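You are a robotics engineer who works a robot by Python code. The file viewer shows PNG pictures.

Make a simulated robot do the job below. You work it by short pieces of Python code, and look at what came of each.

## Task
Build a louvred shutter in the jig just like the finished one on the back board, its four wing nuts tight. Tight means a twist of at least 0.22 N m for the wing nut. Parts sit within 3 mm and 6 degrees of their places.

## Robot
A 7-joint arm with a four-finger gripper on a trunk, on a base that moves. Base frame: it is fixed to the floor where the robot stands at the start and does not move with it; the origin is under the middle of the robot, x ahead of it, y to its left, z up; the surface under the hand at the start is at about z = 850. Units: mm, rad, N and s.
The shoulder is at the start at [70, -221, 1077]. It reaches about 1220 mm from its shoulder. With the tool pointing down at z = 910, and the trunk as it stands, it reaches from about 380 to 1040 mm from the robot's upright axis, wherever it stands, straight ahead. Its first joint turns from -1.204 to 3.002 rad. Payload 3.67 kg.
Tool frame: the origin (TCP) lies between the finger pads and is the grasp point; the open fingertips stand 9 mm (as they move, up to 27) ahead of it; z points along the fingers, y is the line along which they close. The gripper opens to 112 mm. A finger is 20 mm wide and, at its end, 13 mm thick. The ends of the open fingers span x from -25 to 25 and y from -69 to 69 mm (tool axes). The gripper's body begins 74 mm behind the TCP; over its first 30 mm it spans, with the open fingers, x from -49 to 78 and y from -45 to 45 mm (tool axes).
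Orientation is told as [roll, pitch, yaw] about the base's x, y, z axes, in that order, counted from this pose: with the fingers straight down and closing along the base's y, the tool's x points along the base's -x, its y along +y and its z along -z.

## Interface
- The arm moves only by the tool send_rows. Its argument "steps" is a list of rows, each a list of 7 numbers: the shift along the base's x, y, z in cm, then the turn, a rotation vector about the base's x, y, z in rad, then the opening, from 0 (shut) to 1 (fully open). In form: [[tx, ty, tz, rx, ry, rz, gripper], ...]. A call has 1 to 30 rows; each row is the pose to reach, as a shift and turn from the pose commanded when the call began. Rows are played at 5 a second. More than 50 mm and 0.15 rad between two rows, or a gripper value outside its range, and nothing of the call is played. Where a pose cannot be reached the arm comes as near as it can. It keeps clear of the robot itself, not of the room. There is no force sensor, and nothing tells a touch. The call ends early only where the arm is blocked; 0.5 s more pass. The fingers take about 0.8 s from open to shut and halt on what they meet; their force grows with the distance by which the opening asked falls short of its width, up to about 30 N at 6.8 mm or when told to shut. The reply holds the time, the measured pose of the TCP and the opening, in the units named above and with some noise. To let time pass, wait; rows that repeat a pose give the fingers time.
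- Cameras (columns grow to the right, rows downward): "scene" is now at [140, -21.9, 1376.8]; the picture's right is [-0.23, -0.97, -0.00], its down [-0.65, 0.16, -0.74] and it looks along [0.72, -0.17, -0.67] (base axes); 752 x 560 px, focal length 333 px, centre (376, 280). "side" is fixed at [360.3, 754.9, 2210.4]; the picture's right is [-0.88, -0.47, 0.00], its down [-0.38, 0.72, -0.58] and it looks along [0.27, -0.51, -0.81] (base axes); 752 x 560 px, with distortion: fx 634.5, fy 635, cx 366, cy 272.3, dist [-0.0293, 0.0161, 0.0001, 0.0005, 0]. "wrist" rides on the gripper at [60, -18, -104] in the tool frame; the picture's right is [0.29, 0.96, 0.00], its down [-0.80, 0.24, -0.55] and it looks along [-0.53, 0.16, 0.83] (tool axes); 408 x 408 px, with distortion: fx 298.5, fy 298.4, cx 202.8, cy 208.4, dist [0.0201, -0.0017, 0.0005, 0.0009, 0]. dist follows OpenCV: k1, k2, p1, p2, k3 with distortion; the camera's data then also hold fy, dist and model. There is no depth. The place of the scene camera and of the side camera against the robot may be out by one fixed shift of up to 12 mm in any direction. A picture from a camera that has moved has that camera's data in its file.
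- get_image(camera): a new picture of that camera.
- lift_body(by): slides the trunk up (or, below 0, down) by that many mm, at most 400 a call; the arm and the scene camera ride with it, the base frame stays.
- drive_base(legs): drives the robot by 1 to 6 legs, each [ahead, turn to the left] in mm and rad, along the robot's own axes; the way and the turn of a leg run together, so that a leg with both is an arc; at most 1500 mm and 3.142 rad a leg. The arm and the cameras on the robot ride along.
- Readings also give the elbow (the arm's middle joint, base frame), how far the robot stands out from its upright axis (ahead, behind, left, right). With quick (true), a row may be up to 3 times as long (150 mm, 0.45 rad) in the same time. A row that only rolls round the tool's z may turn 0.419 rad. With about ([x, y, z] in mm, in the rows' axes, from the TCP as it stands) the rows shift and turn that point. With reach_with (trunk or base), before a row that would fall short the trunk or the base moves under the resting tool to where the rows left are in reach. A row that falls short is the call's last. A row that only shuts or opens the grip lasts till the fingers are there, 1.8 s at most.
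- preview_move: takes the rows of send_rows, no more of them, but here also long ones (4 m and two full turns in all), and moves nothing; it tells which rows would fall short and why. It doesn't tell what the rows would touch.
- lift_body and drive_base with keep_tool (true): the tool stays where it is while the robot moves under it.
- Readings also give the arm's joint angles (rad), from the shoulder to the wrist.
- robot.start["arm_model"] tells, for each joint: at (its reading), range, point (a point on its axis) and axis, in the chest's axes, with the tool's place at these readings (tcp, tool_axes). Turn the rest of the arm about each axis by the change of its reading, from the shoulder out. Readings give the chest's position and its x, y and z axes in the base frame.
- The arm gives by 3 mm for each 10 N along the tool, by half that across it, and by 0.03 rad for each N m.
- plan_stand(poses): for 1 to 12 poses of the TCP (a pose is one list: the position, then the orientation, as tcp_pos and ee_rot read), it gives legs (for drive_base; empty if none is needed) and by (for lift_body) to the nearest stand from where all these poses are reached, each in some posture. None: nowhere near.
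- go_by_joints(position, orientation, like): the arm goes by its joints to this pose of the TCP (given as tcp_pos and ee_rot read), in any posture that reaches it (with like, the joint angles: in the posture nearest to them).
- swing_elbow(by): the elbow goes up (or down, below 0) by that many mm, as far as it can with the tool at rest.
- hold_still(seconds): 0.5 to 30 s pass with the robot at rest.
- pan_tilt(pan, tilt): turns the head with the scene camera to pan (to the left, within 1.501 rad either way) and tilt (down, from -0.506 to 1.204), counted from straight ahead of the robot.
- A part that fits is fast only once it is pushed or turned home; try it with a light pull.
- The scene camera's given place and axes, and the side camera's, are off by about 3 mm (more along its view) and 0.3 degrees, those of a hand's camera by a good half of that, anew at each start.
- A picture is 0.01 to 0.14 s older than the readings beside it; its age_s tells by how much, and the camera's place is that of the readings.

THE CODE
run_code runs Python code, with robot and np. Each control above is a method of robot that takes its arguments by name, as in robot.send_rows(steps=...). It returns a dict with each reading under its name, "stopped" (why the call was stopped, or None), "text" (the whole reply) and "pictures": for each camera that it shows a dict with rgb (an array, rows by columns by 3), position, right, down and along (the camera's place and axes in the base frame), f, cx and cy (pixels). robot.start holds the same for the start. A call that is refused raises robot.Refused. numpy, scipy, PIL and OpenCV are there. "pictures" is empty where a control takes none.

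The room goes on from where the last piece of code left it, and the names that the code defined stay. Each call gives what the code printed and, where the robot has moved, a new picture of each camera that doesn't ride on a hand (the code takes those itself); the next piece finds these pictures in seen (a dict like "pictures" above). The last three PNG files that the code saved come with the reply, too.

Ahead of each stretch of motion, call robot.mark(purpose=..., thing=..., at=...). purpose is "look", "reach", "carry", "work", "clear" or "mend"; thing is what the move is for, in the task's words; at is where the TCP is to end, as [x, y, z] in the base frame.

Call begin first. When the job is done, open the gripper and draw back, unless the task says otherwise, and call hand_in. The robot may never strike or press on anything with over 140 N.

Request:
begin()

```text
The code runs in /workdir/runs/start0.
time_s: 0.0
tcp_pos: [519.0, 141.6, 1139.7]
ee_rot: [0.001, 0.0, 0.0]
opening: 111.9
joint angles: [2.283, 0.286, 1.417, 1.895, 2.241, 1.433, -1.637]
elbow: [457.4, -331.2, 1406.0]
trunk travel left (down, up): [-525.0, 315.0]
robot x, y, heading: [3.9, 4.5, -0.0]
stands out: [576.0, 280.0, 300.0, 406.0]
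chest position: [0.7, -0.6, 1077.6]
chest axes: [[1.0, 0.0, -0.0002], [0.0, 1.0, 0.0002], [0.0002, -0.0002, 1.0]]
head pan, tilt: [-0.236, 0.737]
at 0 s; pictures: scene, side
```

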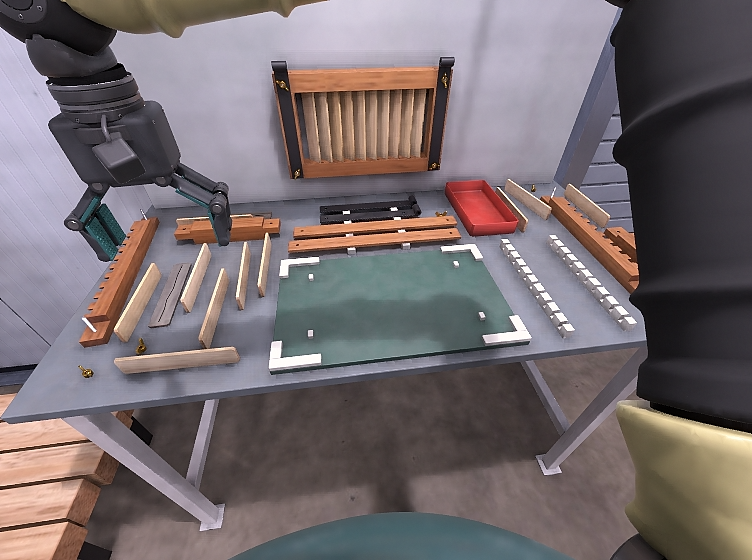

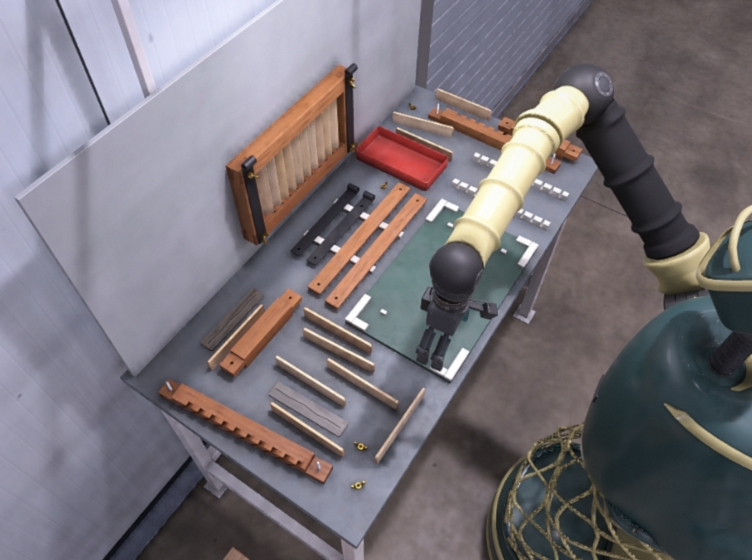

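```python
import cv2, numpy as np, json
from PIL import Image
print(robot.start.keys())
for k,v in robot.start.items():
    if k not in ('pictures',): print(k, v)
for c,p in robot.start['pictures'].items():
    print(c, {k:(v if k!='rgb' else v.shape) for k,v in p.items()})
def crop(p,x0,y0,x1,y1,s,name):
    im=p['rgb'] if isinstance(p,dict) else p
    c=cv2.resize(im[y0:y1,x0:x1],None,fx=s,fy=s,interpolation=cv2.INTER_CUBIC)
    Image.fromarray(c).save(name)
P0=robot.start['pictures']
crop(P0['scene'],250,40,480,200,5,'a.png')
crop(P0['scene'],60,180,360,400,4,'b.png')
crop(P0['scene'],380,160,660,380,4,'c.png')
```

```text
dict_keys(['stopped', 'text', 'time_s', 'tcp_pos', 'ee_rot', 'opening', 'joint angles', 'elbow', 'trunk travel left (down, up)', 'robot x, y, heading', 'stands out', 'chest position', 'chest axes', 'head pan, tilt', 'pictures', 'arm_model'])
stopped None
text time_s: 0.0
tcp_pos: [519.0, 141.6, 1139.7]
ee_rot: [0.001, 0.0, 0.0]
opening: 111.9
joint angles: [2.283, 0.286, 1.417, 1.895, 2.241, 1.433, -1.637]
elbow: [457.4, -331.2, 1406.0]
trunk travel left (down, up): [-525.0, 315.0]
robot x, y, heading: [3.9, 4.5, -0.0]
stands out: [576.0, 280.0, 300.0, 406.0]
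chest position: [0.7, -0.6, 1077.6]
chest axes: [[1.0, 0.0, -0.0002], [0.0, 1.0, 0.0002], [0.0002, -0.0002, 1.0]]
head pan, tilt: [-0.236, 0.737]
time_s 0.0
tcp_pos [519.0, 141.6, 1139.7]
ee_rot [0.001, 0.0, 0.0]
opening 111.9
joint angles [2.283, 0.286, 1.417, 1.895, 2.241, 1.433, -1.637]
elbow [457.4, -331.2, 1406.0]
trunk travel left (down, up) [-525.0, 315.0]
robot x, y, heading [3.9, 4.5, -0.0]
stands out [576.0, 280.0, 300.0, 406.0]
chest position [0.7, -0.6, 1077.6]
chest axes [[1.0, 0.0, -0.0002], [0.0, 1.0, 0.0002], [0.0002, -0.0002, 1.0]]
head pan, tilt [-0.236, 0.737]
arm_model {'at': [2.28272, 0.28693, 1.41668, 1.89473, 2.24135, 1.43344, -1.6366], 'range': [[-1.15192, 2.96706], [-0.40143, 2.56563], [-2.56563, 2.56563], [0.03491, 2.51327], [-2.86234, 2.86234], [-2.00713, 2.00713], [-3.00197, 3.00197]], 'point': [[69.8, -135.9, 0.1], [69.8, -221.3, 0.1], [183.1, -265.4, 97.9], [458.8, -333.7, 328.5], [497.5, -180.7, 330.0], [518.6, 142.0, 285.5], [518.6, 142.0, 230.5]], 'axis': [[0.0, -1.0, 0.0002], [0.6534, -0.0002, -0.757], [0.726, -0.2829, 0.6268], [-0.6128, 0.1473, 0.7764], [0.0647, 0.9885, -0.1365], [-0.9979, 0.0654, 0.0003], [-0.0003, 0.0004, -1.0]], 'slides': [False, False, False, False, False, False, False], 'tcp': [518.6, 142.1, 64.0], 'tool_axes': [[-1.0, -0.0003, 0.0003], [-0.0003, 1.0, 0.0004], [-0.0003, 0.0004, -1.0]]}
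scene {'position': array([ 140. ,  -21.9, 1376.8]), 'right': array([-2.341e-01, -9.722e-01, -2.000e-04]), 'down': array([-0.6537,  0.1575, -0.7402]), 'along': array([ 0.7197, -0.1732, -0.6724]), 'f': 333.4, 'cx': 376.0, 'cy': 280.0, 'age_s': 0.032, 'rgb': (560, 752, 3)}
wrist {'position': array([ 459.8,  124.8, 1242.9]), 'right': array([-2.898e-01,  9.571e-01,  8.000e-04]), 'down': array([0.7968, 0.2408, 0.5541]), 'along': array([ 0.5302,  0.1613, -0.8324]), 'f': 298.5, 'cx': 202.8, 'cy': 208.4, 'fy': 298.4, 'dist': array([ 0.0201, -0.0017,  0.0005,  0.0009,  0.    ]), 'model': 'radial', 'age_s': 0.029, 'rgb': (408, 408, 3)}
side {'position': array([ 360.3,  754.9, 2210.4]), 'right': array([-0.8824, -0.4706,  0.    ]), 'down': array([-0.3826,  0.7174, -0.5821]), 'along': array([ 0.2739, -0.5137, -0.8131]), 'f': 634.5, 'cx': 366.0, 'cy': 272.3, 'fy': 635.0, 'dist': array([-0.0293,  0.0161,  0.0001,  0.0005,  0.    ]), 'model': 'radial', 'age_s': 0.063, 'rgb': (560, 752, 3)}
at 0 s; pictures: a.png, b.png, c.png
```

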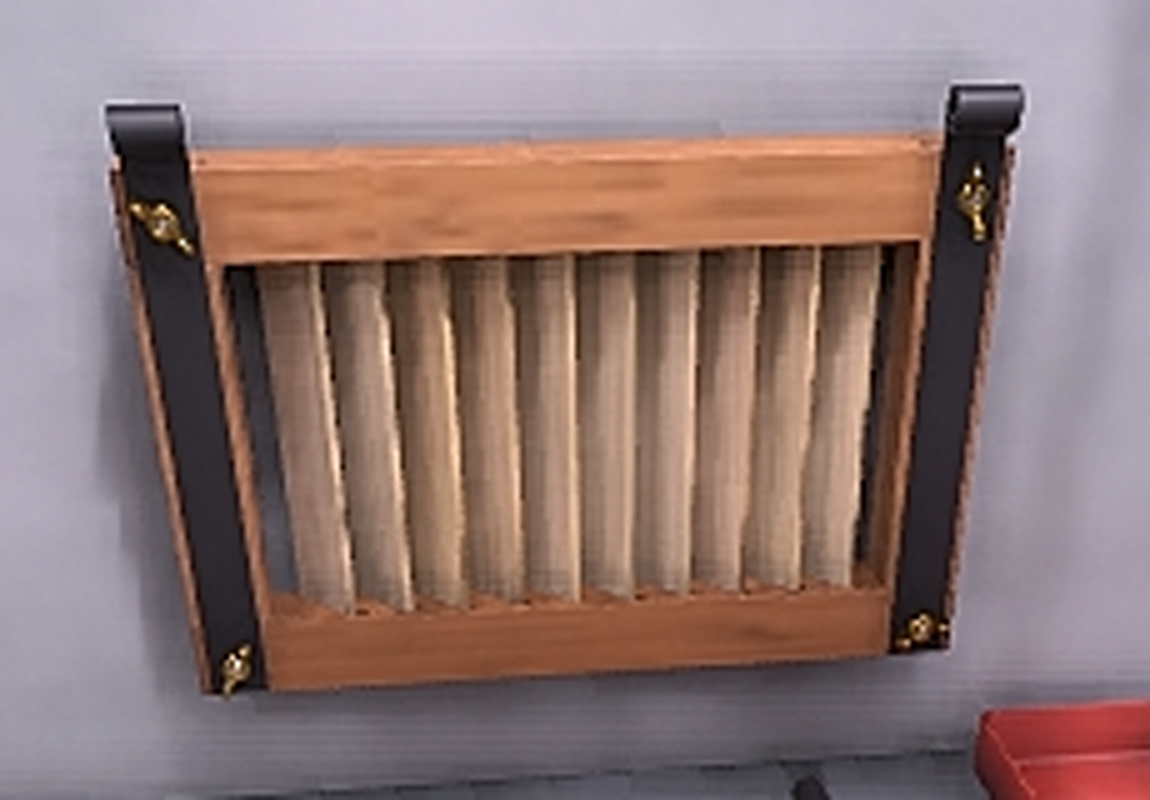

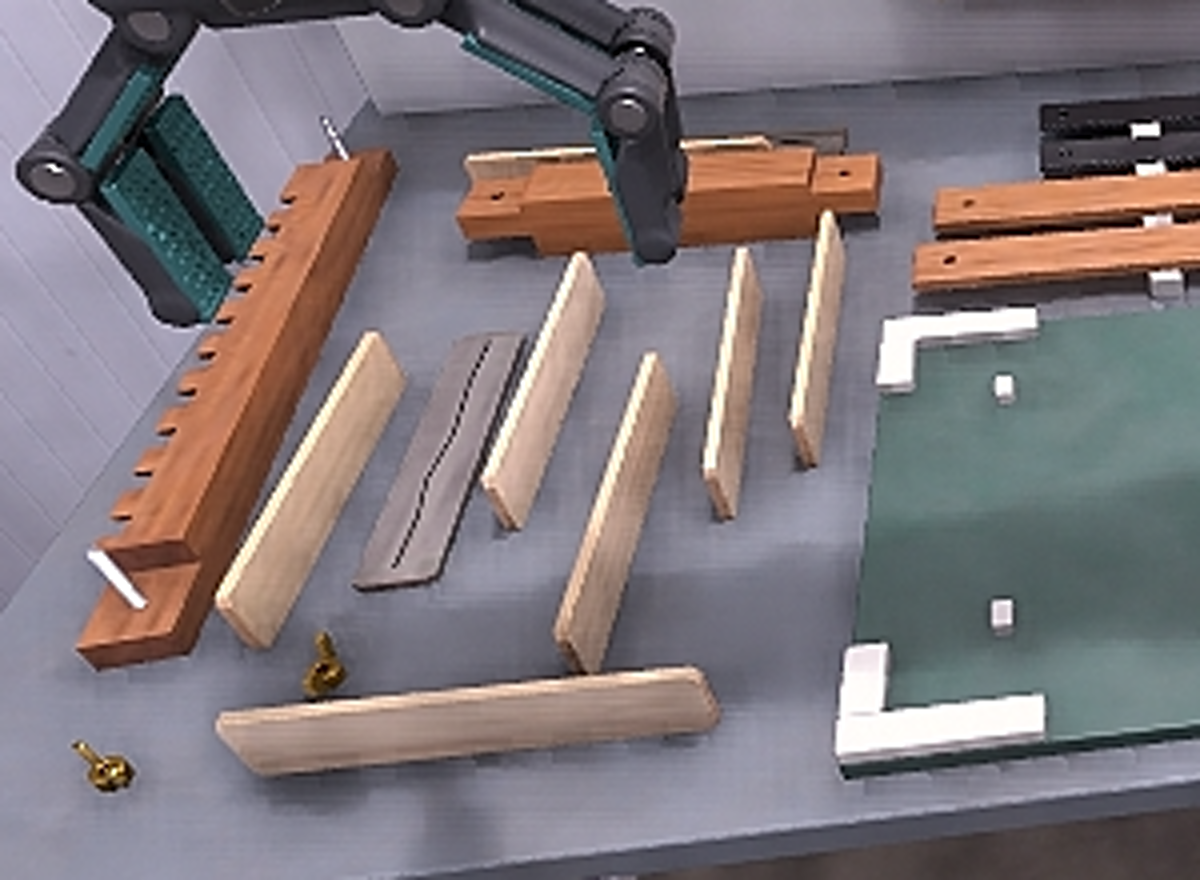

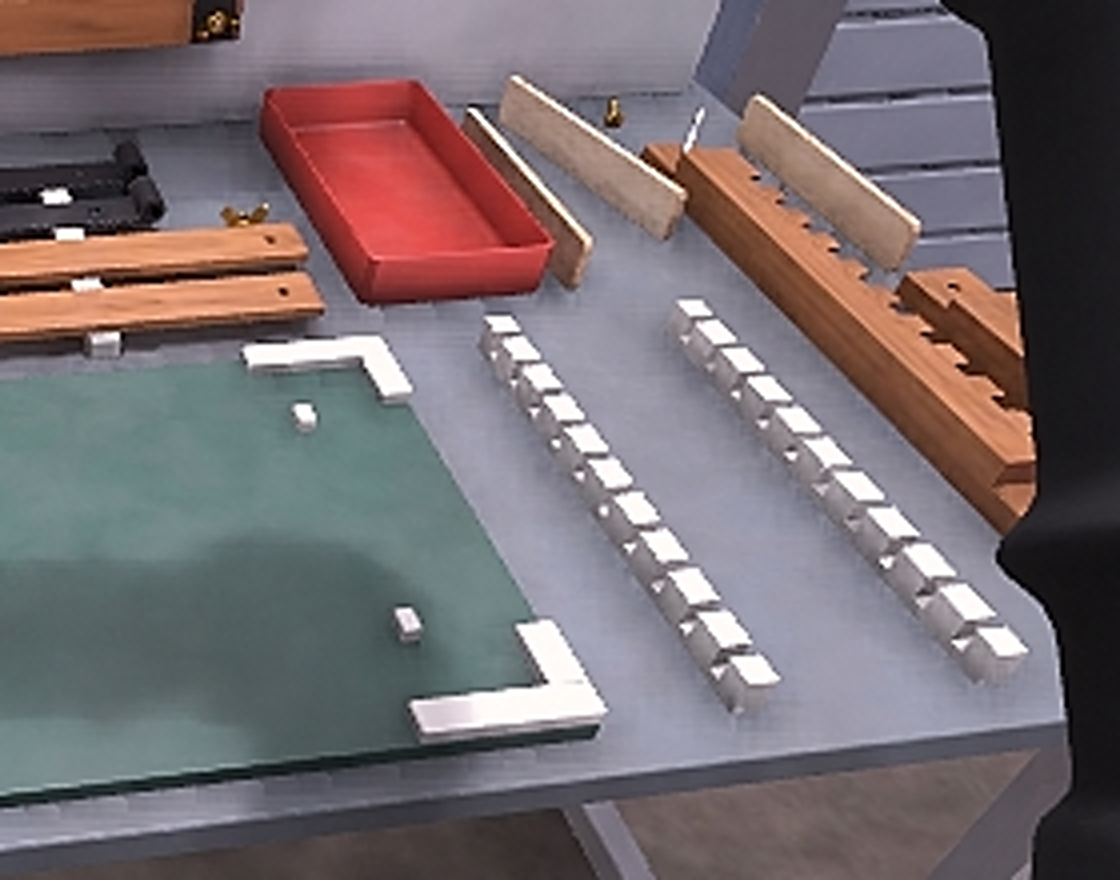

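```python
crop(P0['side'],140,260,440,520,4,'a.png')
crop(P0['side'],340,70,620,300,4,'b.png')
crop(P0['side'],210,50,440,320,4,'c.png')
```

```text
at 0 s; pictures: a.png, b.png, c.png
```

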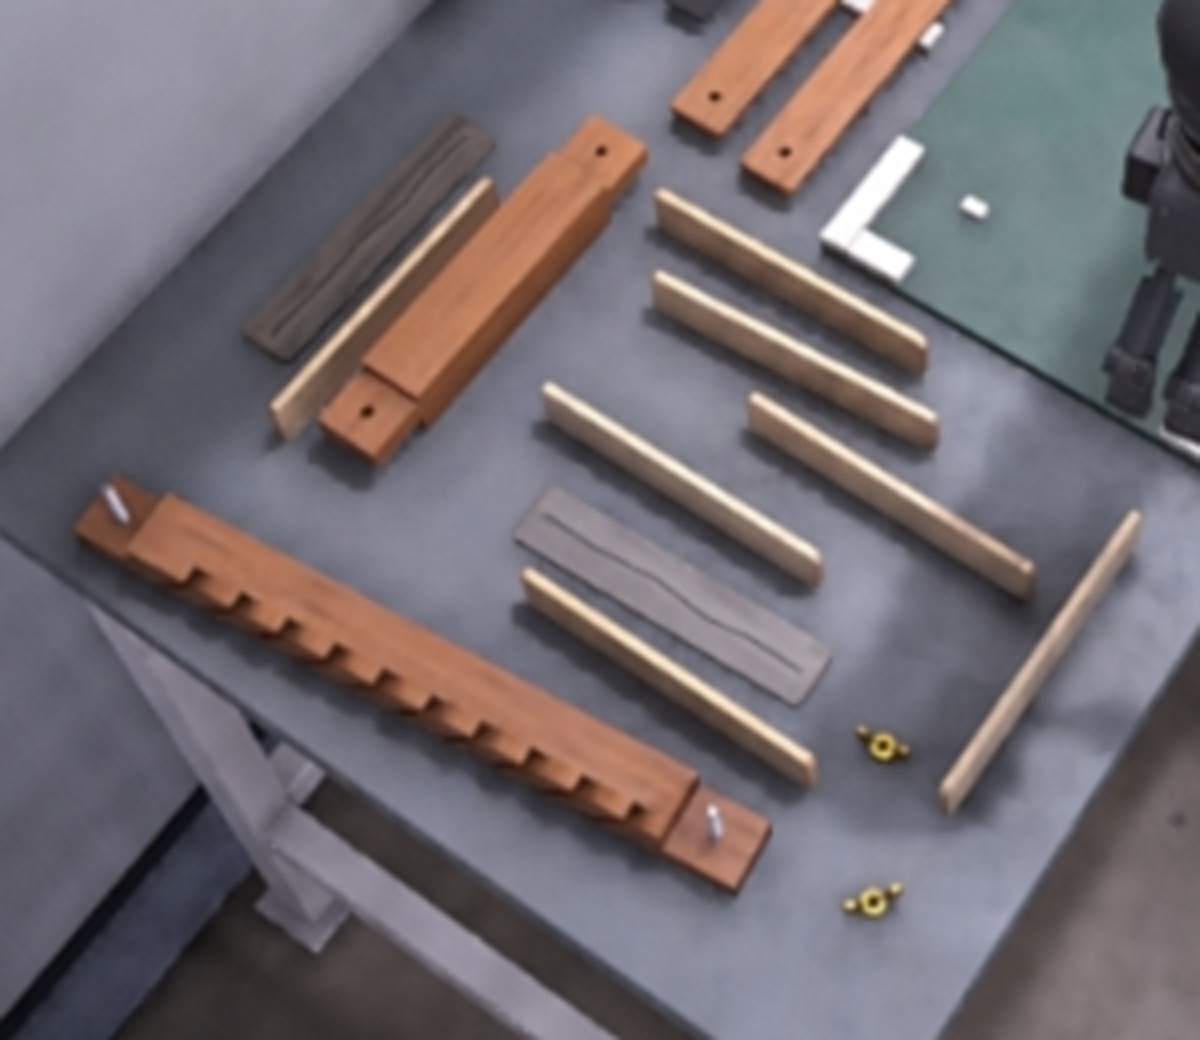

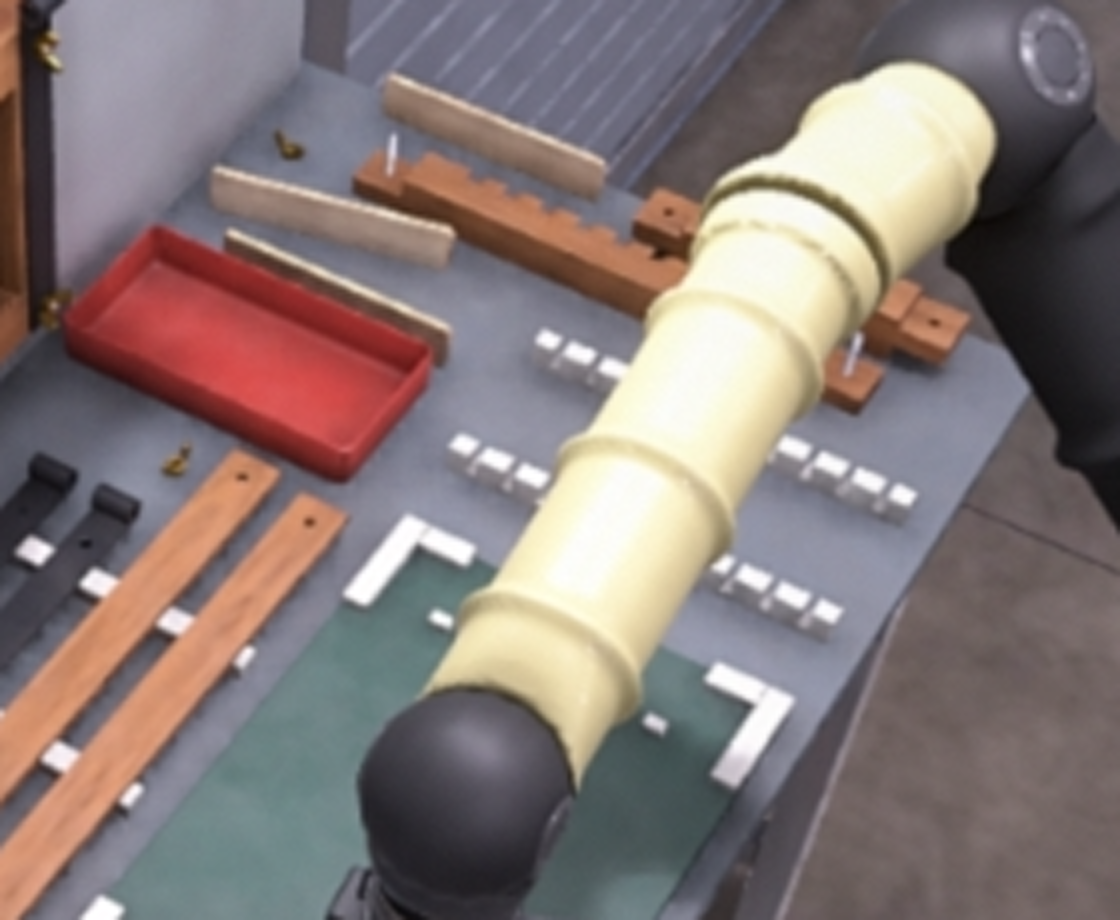

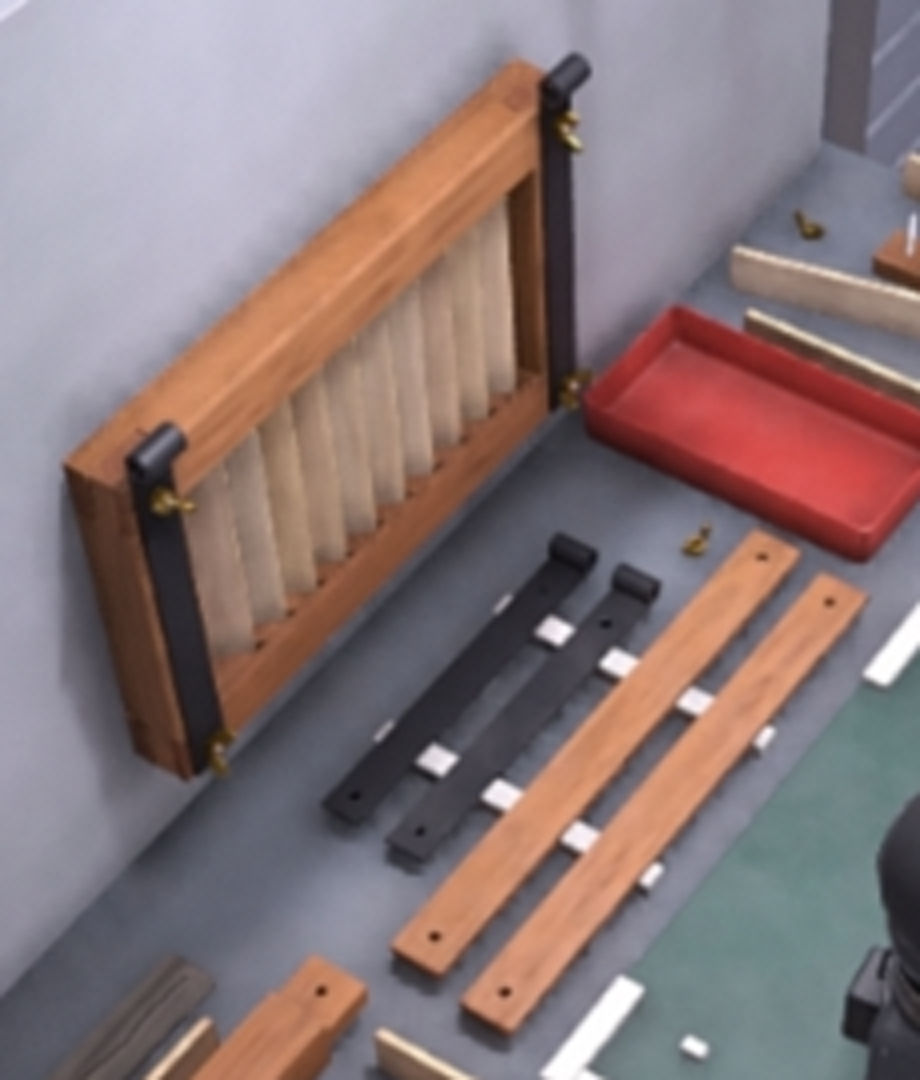

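```python
lib = r'''
import cv2, numpy as np, json, pickle, time
from PIL import Image
from scipy.spatial.transform import Rotation as Rot
from scipy.optimize import least_squares
def crop(p,x0,y0,x1,y1,s,name,gain=1.0):
    im=p['rgb'] if isinstance(p,dict) else p
    c=cv2.resize(np.clip(im[y0:y1,x0:x1].astype(np.float32)*gain,0,255),None,fx=s,fy=s,interpolation=cv2.INTER_CUBIC)
    Image.fromarray(np.clip(c,0,255).astype(np.uint8)).save(name)
def camR(p):
    R=np.array([p['right'],p['down'],p['along']],float)
    u,s,vt=np.linalg.svd(R); return u@vt
def Kd(p):
    K=np.array([[p['f'],0,p['cx']],[0,p.get('fy',p['f']),p['cy']],[0,0,1.]])
    d=np.array(p.get('dist',np.zeros(5)),float)
    return K,d
def proj(p,X):
    X=np.atleast_2d(np.array(X,float)); c=(X-p['position'])@camR(p).T
    K,d=Kd(p); z=np.maximum(c[:,2],1e-3); x=c[:,0]/z; y=c[:,1]/z; r2=x*x+y*y
    k=1+d[0]*r2+d[1]*r2*r2+d[4]*r2**3
    xd=x*k+2*d[2]*x*y+d[3]*(r2+2*x*x); yd=y*k+d[2]*(r2+2*y*y)+2*d[3]*x*y
    return np.c_[K[0,0]*xd+K[0,2],K[1,1]*yd+K[1,2]]
def ray(p,uv):
    K,d=Kd(p); uv=np.atleast_2d(np.array(uv,float))
    n=cv2.undistortPoints(uv.reshape(-1,1,2),K,d).reshape(-1,2)
    v=np.c_[n,np.ones(len(n))]@camR(p); return v/np.linalg.norm(v,axis=1,keepdims=True)
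def onz(p,uv,z):
    v=ray(p,uv); t=(z-p['position'][2])/v[:,2]; return p['position']+v*t[:,None]
def onplane(p,uv,p0,n):
    v=ray(p,uv); t=((np.array(p0)-p['position'])@np.array(n))/(v@np.array(n)); return p['position']+v*t[:,None]
def tri(obs):
    A=np.zeros((3,3));b=np.zeros(3)
    for p,uv in obs:
        v=ray(p,uv)[0]; M=np.eye(3)-np.outer(v,v); A+=M; b+=M@p['position']
    X=np.linalg.solve(A,b)
    return X,[np.round(proj(p,X)[0]-np.array(uv),2) for p,uv in obs]
def ortho(p,x0,x1,y0,y1,z,s,grid=50):
    # top view: up = +x, left = +y
    xs=np.arange(x1,x0,-1/s); ys=np.arange(y1,y0,-1/s)
    YY,XX=np.meshgrid(ys,xs)
    uv=proj(p,np.c_[XX.ravel(),YY.ravel(),np.full(XX.size,z)]).astype(np.float32)
    im=cv2.remap(p['rgb'].astype(np.float32),uv[:,0].reshape(XX.shape),uv[:,1].reshape(XX.shape),cv2.INTER_CUBIC)
    im=np.ascontiguousarray(np.clip(im,0,255).astype(np.uint8))
    if grid:
        for x in np.arange(np.ceil(x0/grid)*grid,x1,grid):
            r=int(round((x1-x)*s)); cv2.putText(im,str(int(x)),(2,r-2),0,0.4,(255,255,0),1)
            for y in np.arange(np.ceil(y0/grid)*grid,y1,grid):
                c=int(round((y1-y)*s)); cv2.drawMarker(im,(c,r),(0,255,255),cv2.MARKER_CROSS,7,1)
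        for y in np.arange(np.ceil(y0/grid)*grid,y1,grid):
            c=int(round((y1-y)*s)); cv2.putText(im,str(int(y)),(c+2,12),0,0.4,(255,255,0),1)
    return im
def save(im,name): Image.fromarray(np.clip(im,0,255).astype(np.uint8)).save(name)
'''
open('lib.py','w').write(lib); exec(lib)
np.set_printoptions(precision=2,suppress=True,linewidth=160)
r=robot.get_image(camera='wrist'); print(r.keys()); print(r['text'])
crop(r['pictures']['wrist'],0,0,408,408,2.5,'a.png')
import time
```

```text
dict_keys(['stopped', 'text', 'taken', 'pictures'])
taken
at 0 s; pictures: a.png
```

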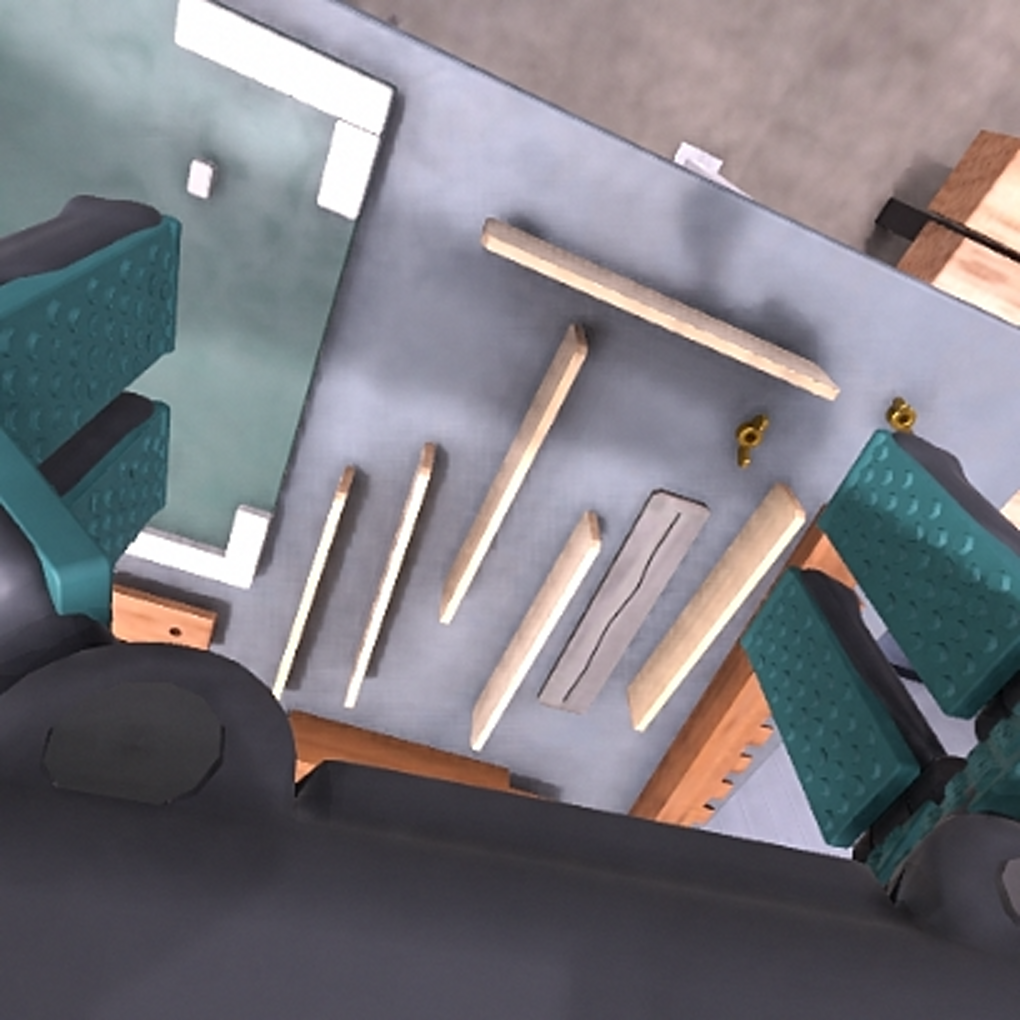

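```python
lib2 = r'''
def grab(cam,n=6):
    ps=[robot.get_image(camera=cam)['pictures'][cam] for i in range(n)]
    p=dict(ps[-1]); p['rgb']=np.mean([q['rgb'].astype(np.float32) for q in ps],axis=0)
    for k in ('position','right','down','along'): p[k]=np.mean([q[k] for q in ps],axis=0)
    p['sd']=np.std([q['position'] for q in ps],axis=0)
    p['pix_sd']=float(np.mean(np.std([q['rgb'].astype(np.float32) for q in ps],axis=0)))
    return p
'''
open('lib2.py','w').write(lib2); exec(lib2)
S0=grab('scene',8); D0=grab('side',8); W0=grab('wrist',8)
for p in (S0,D0,W0): print(p['position'],p['sd'],p['pix_sd'])
save(ortho(S0,350,1050,-900,500,850,1.0),'a.png')
save(ortho(D0,350,1050,-900,500,850,1.0),'b.png')
save(ortho(W0,350,1050,-200,500,850,1.4),'c.png')
```

```text
[ 140.   -21.9 1376.8] [0. 0. 0.] 0.6864737868309021
[ 360.3  754.9 2210.4] [0. 0. 0.] 0.6909121870994568
[ 459.8  124.8 1242.9] [0. 0. 0.] 4.564502239227295
at 0 s; pictures: a.png, b.png, c.png
```

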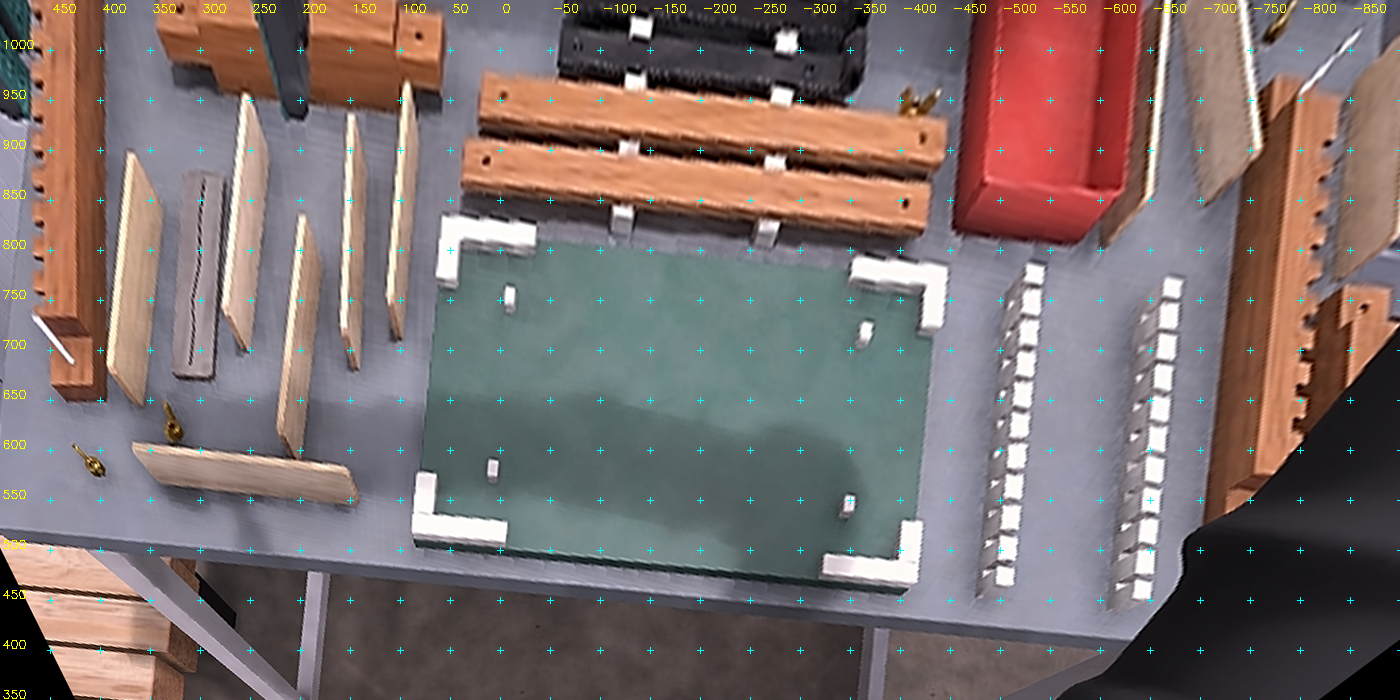

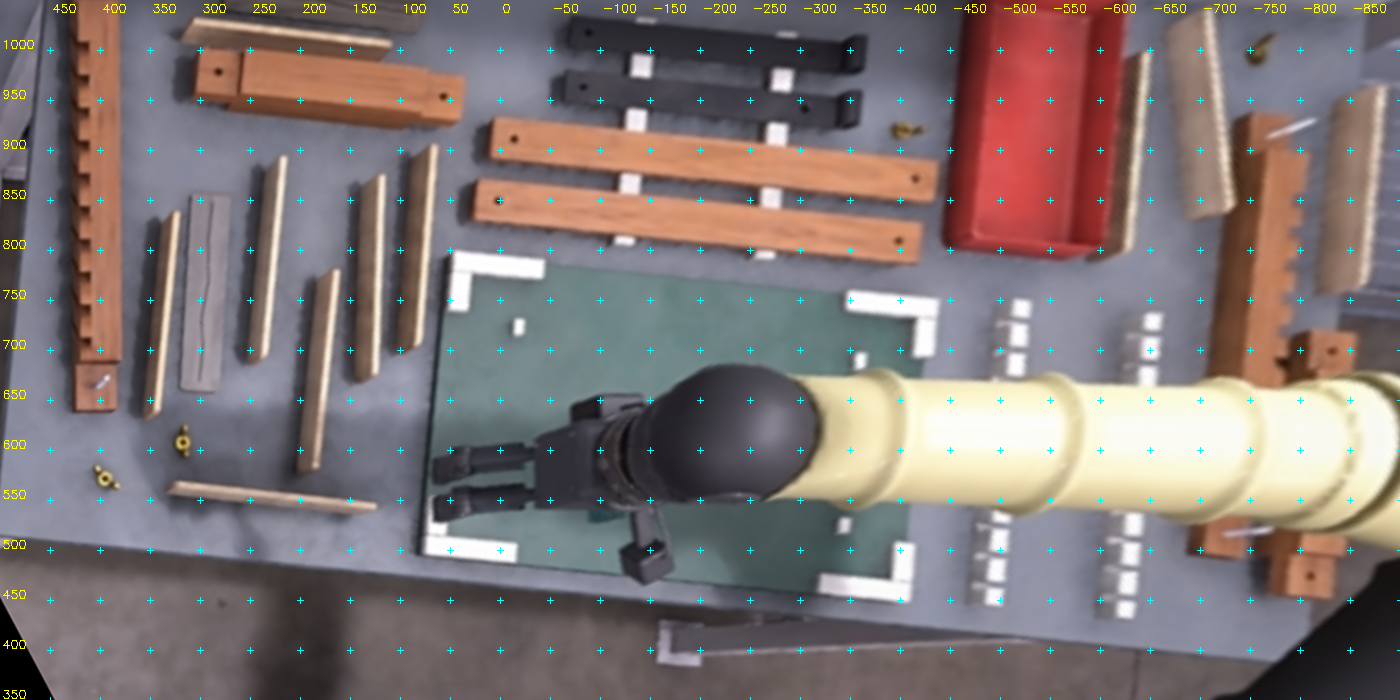

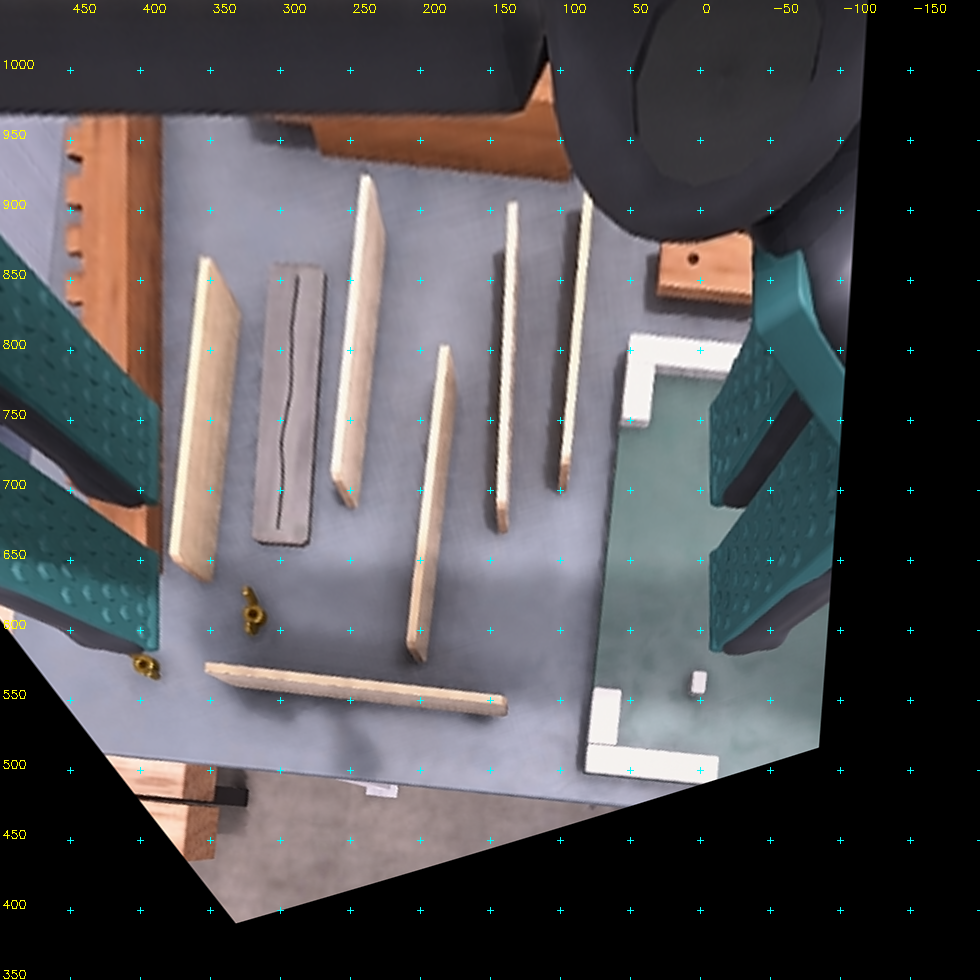

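```python
crop(D0,150,370,340,490,7,'a.png')
crop(S0,70,200,170,355,7,'b.png')
crop(S0,530,175,650,300,8,'c.png')
```

```text
at 0 s; pictures: a.png, b.png, c.png
```

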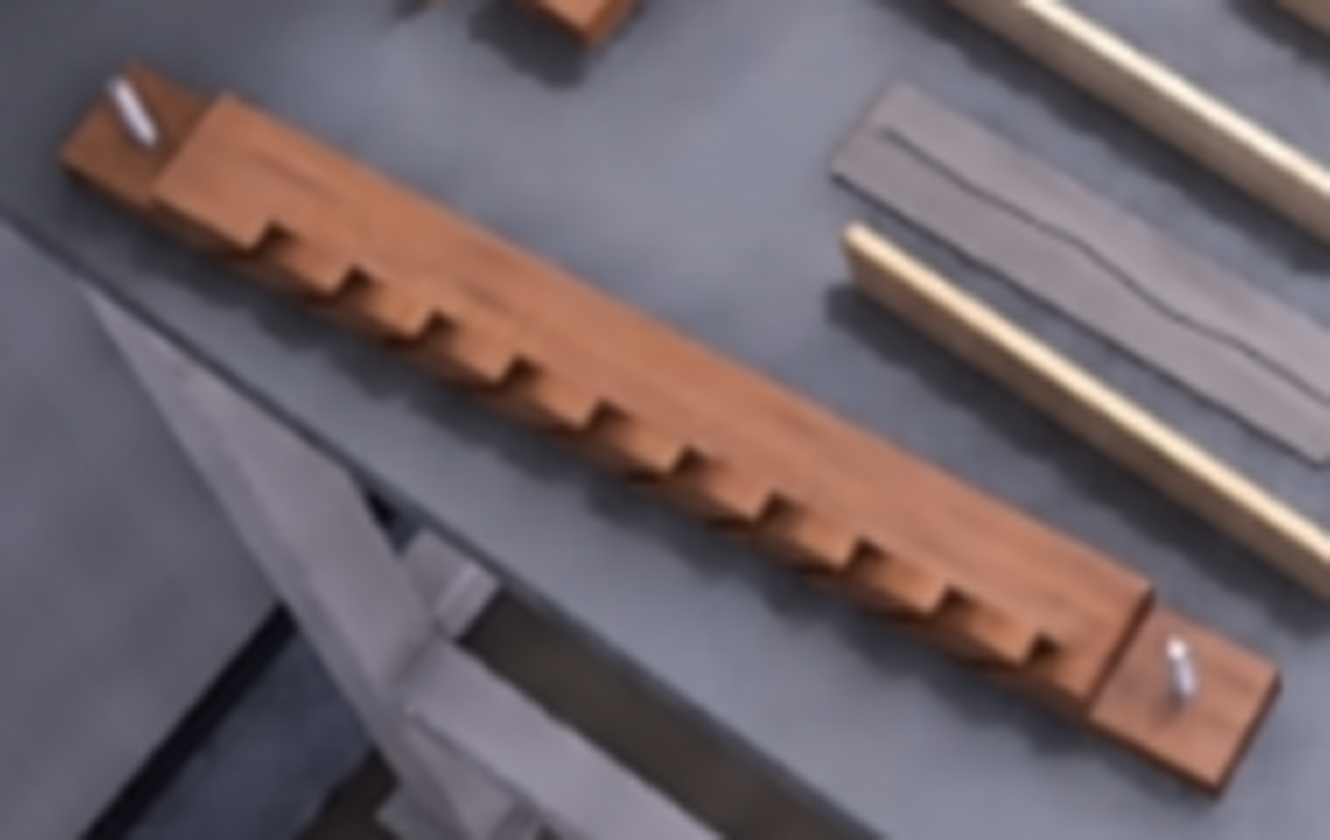

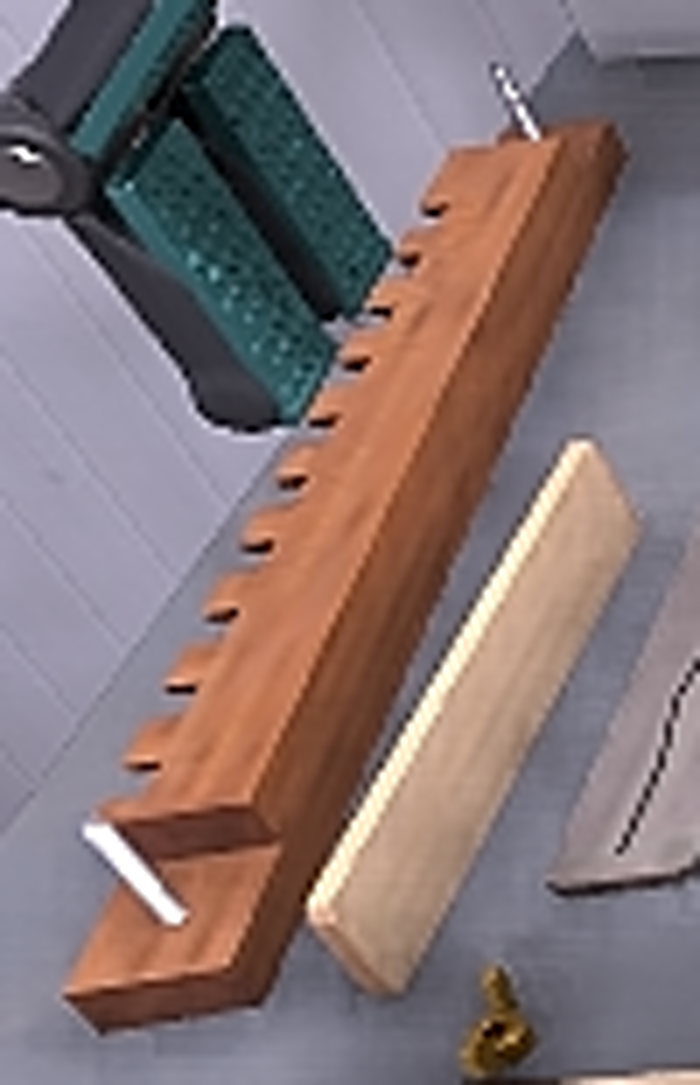

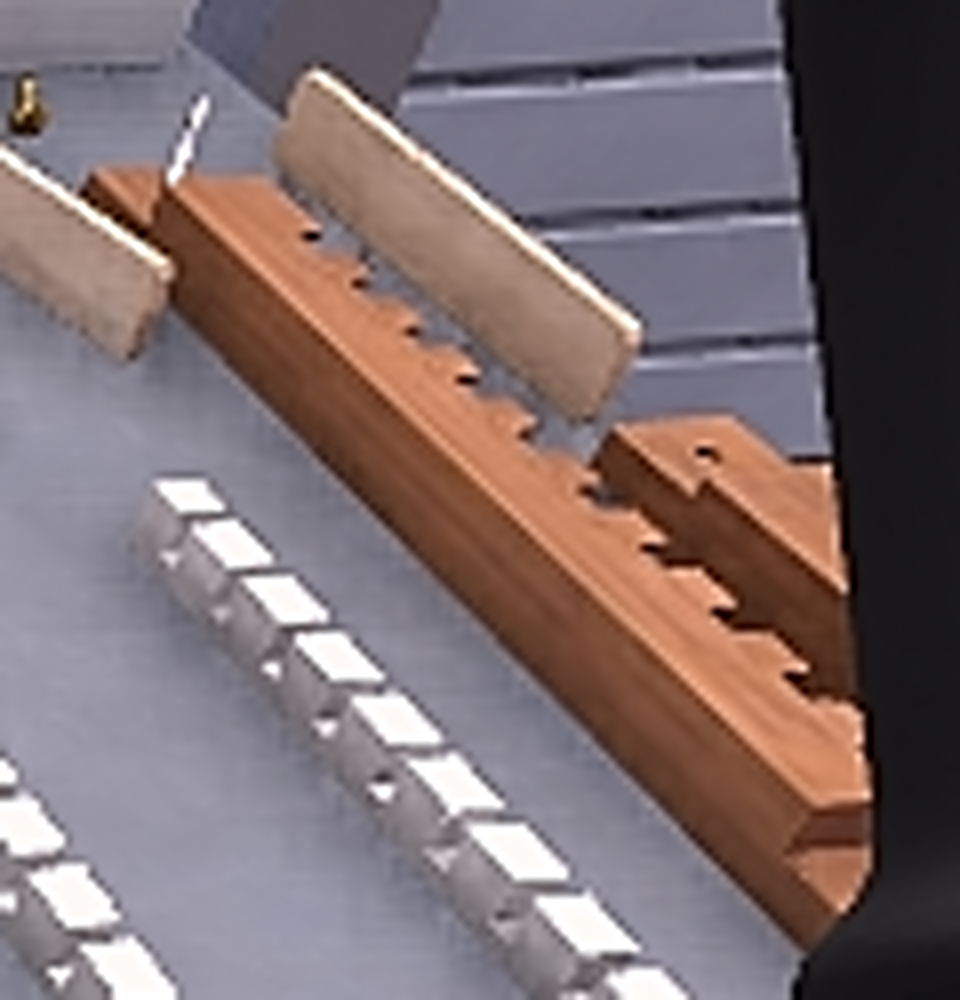

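```python
crop(S0,260,240,400,385,7,'a.png')
crop(S0,420,190,550,360,6,'b.png')
crop(W0,40,0,260,270,4.4,'c.png')
```

```text
at 0 s; pictures: a.png, b.png, c.png
```

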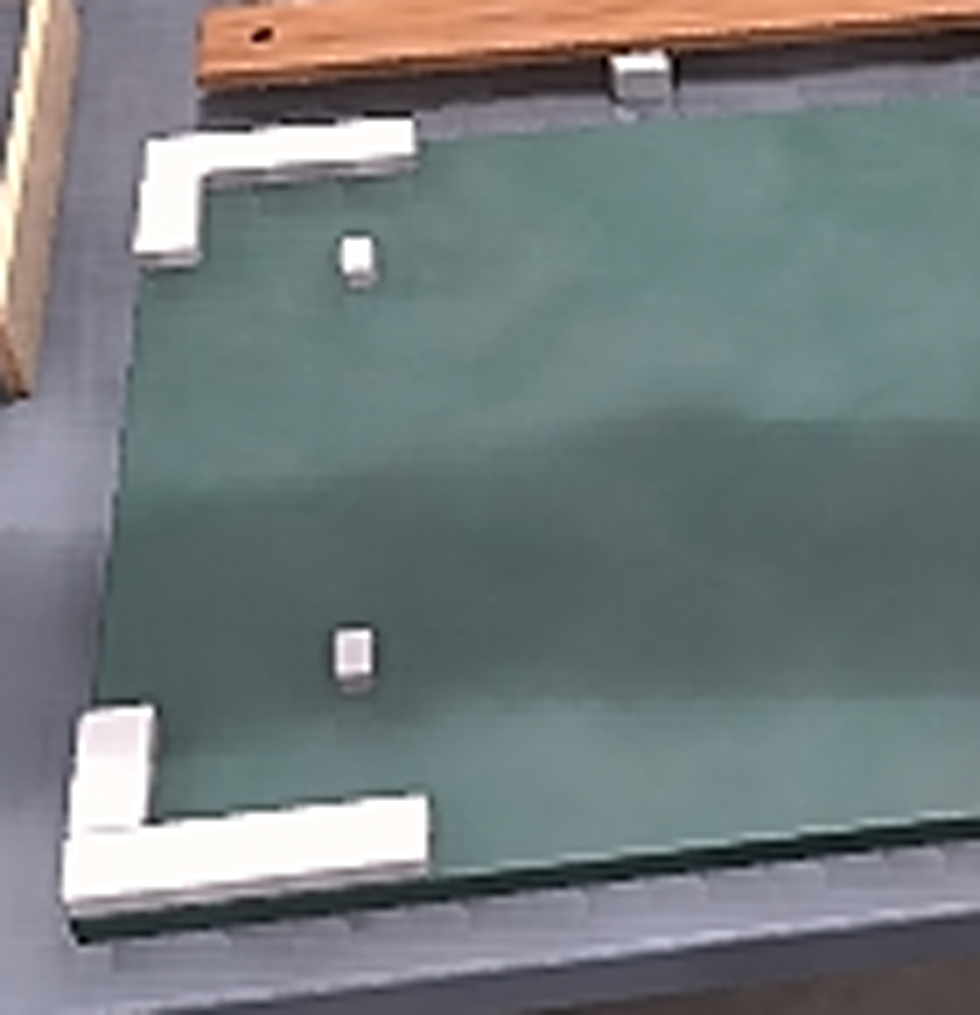

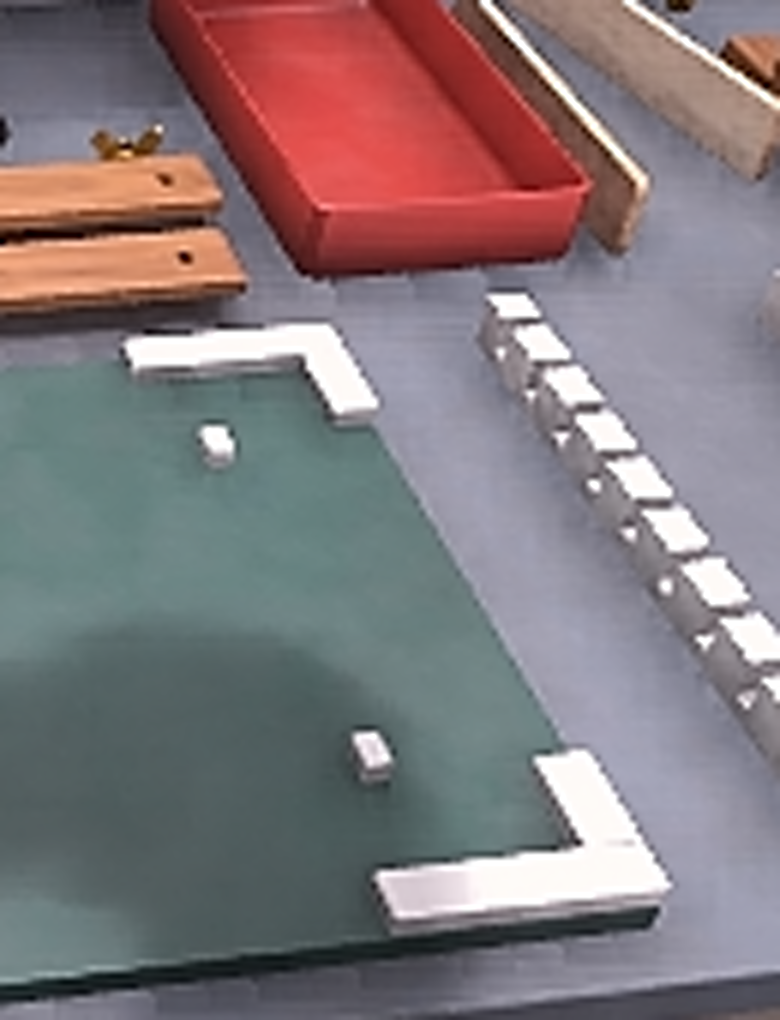

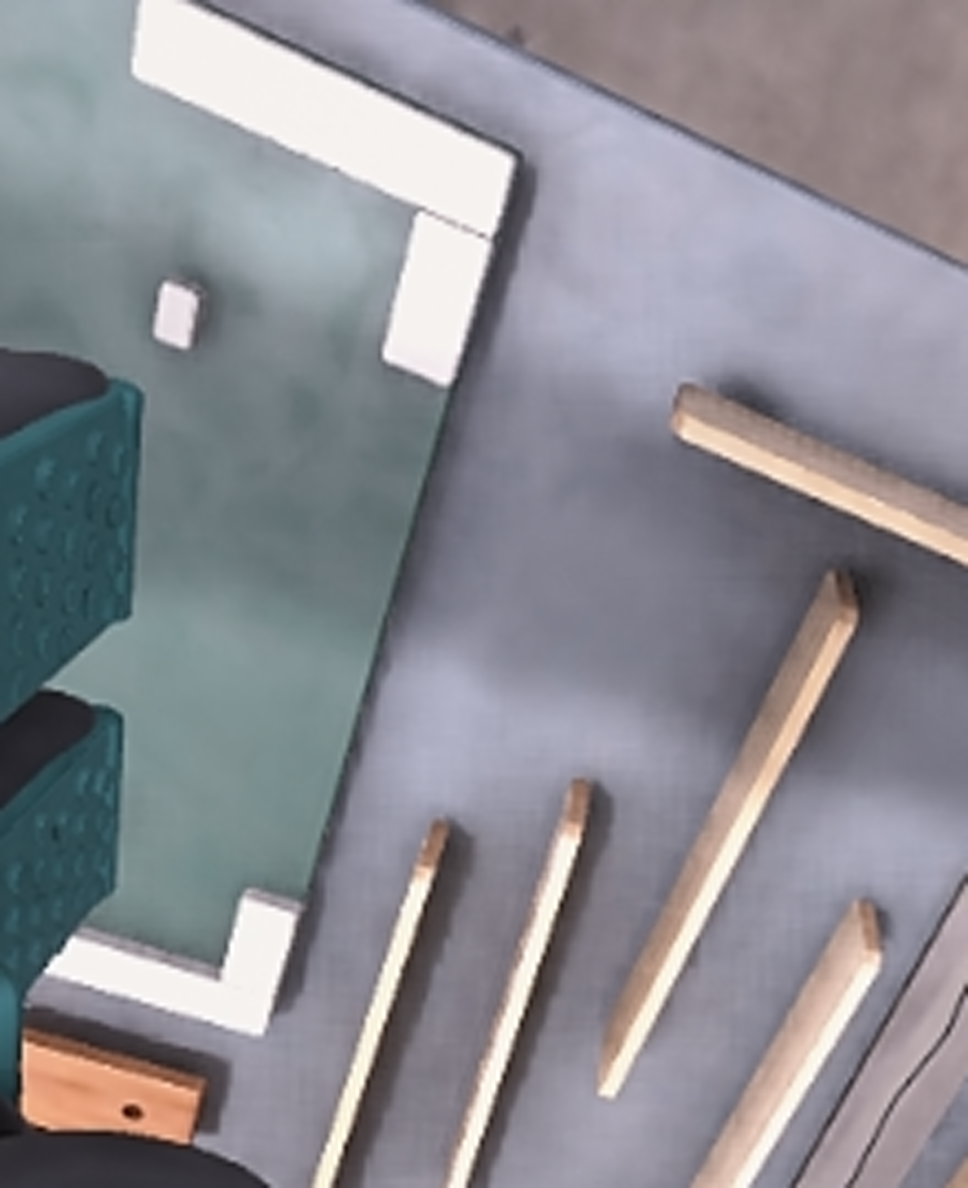

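```python
crop(D0,300,270,480,390,7,'a.png')
crop(D0,390,180,560,280,7,'b.png')
crop(S0,280,190,470,260,7,'c.png')
```

```text
at 0 s; pictures: a.png, b.png, c.png
```

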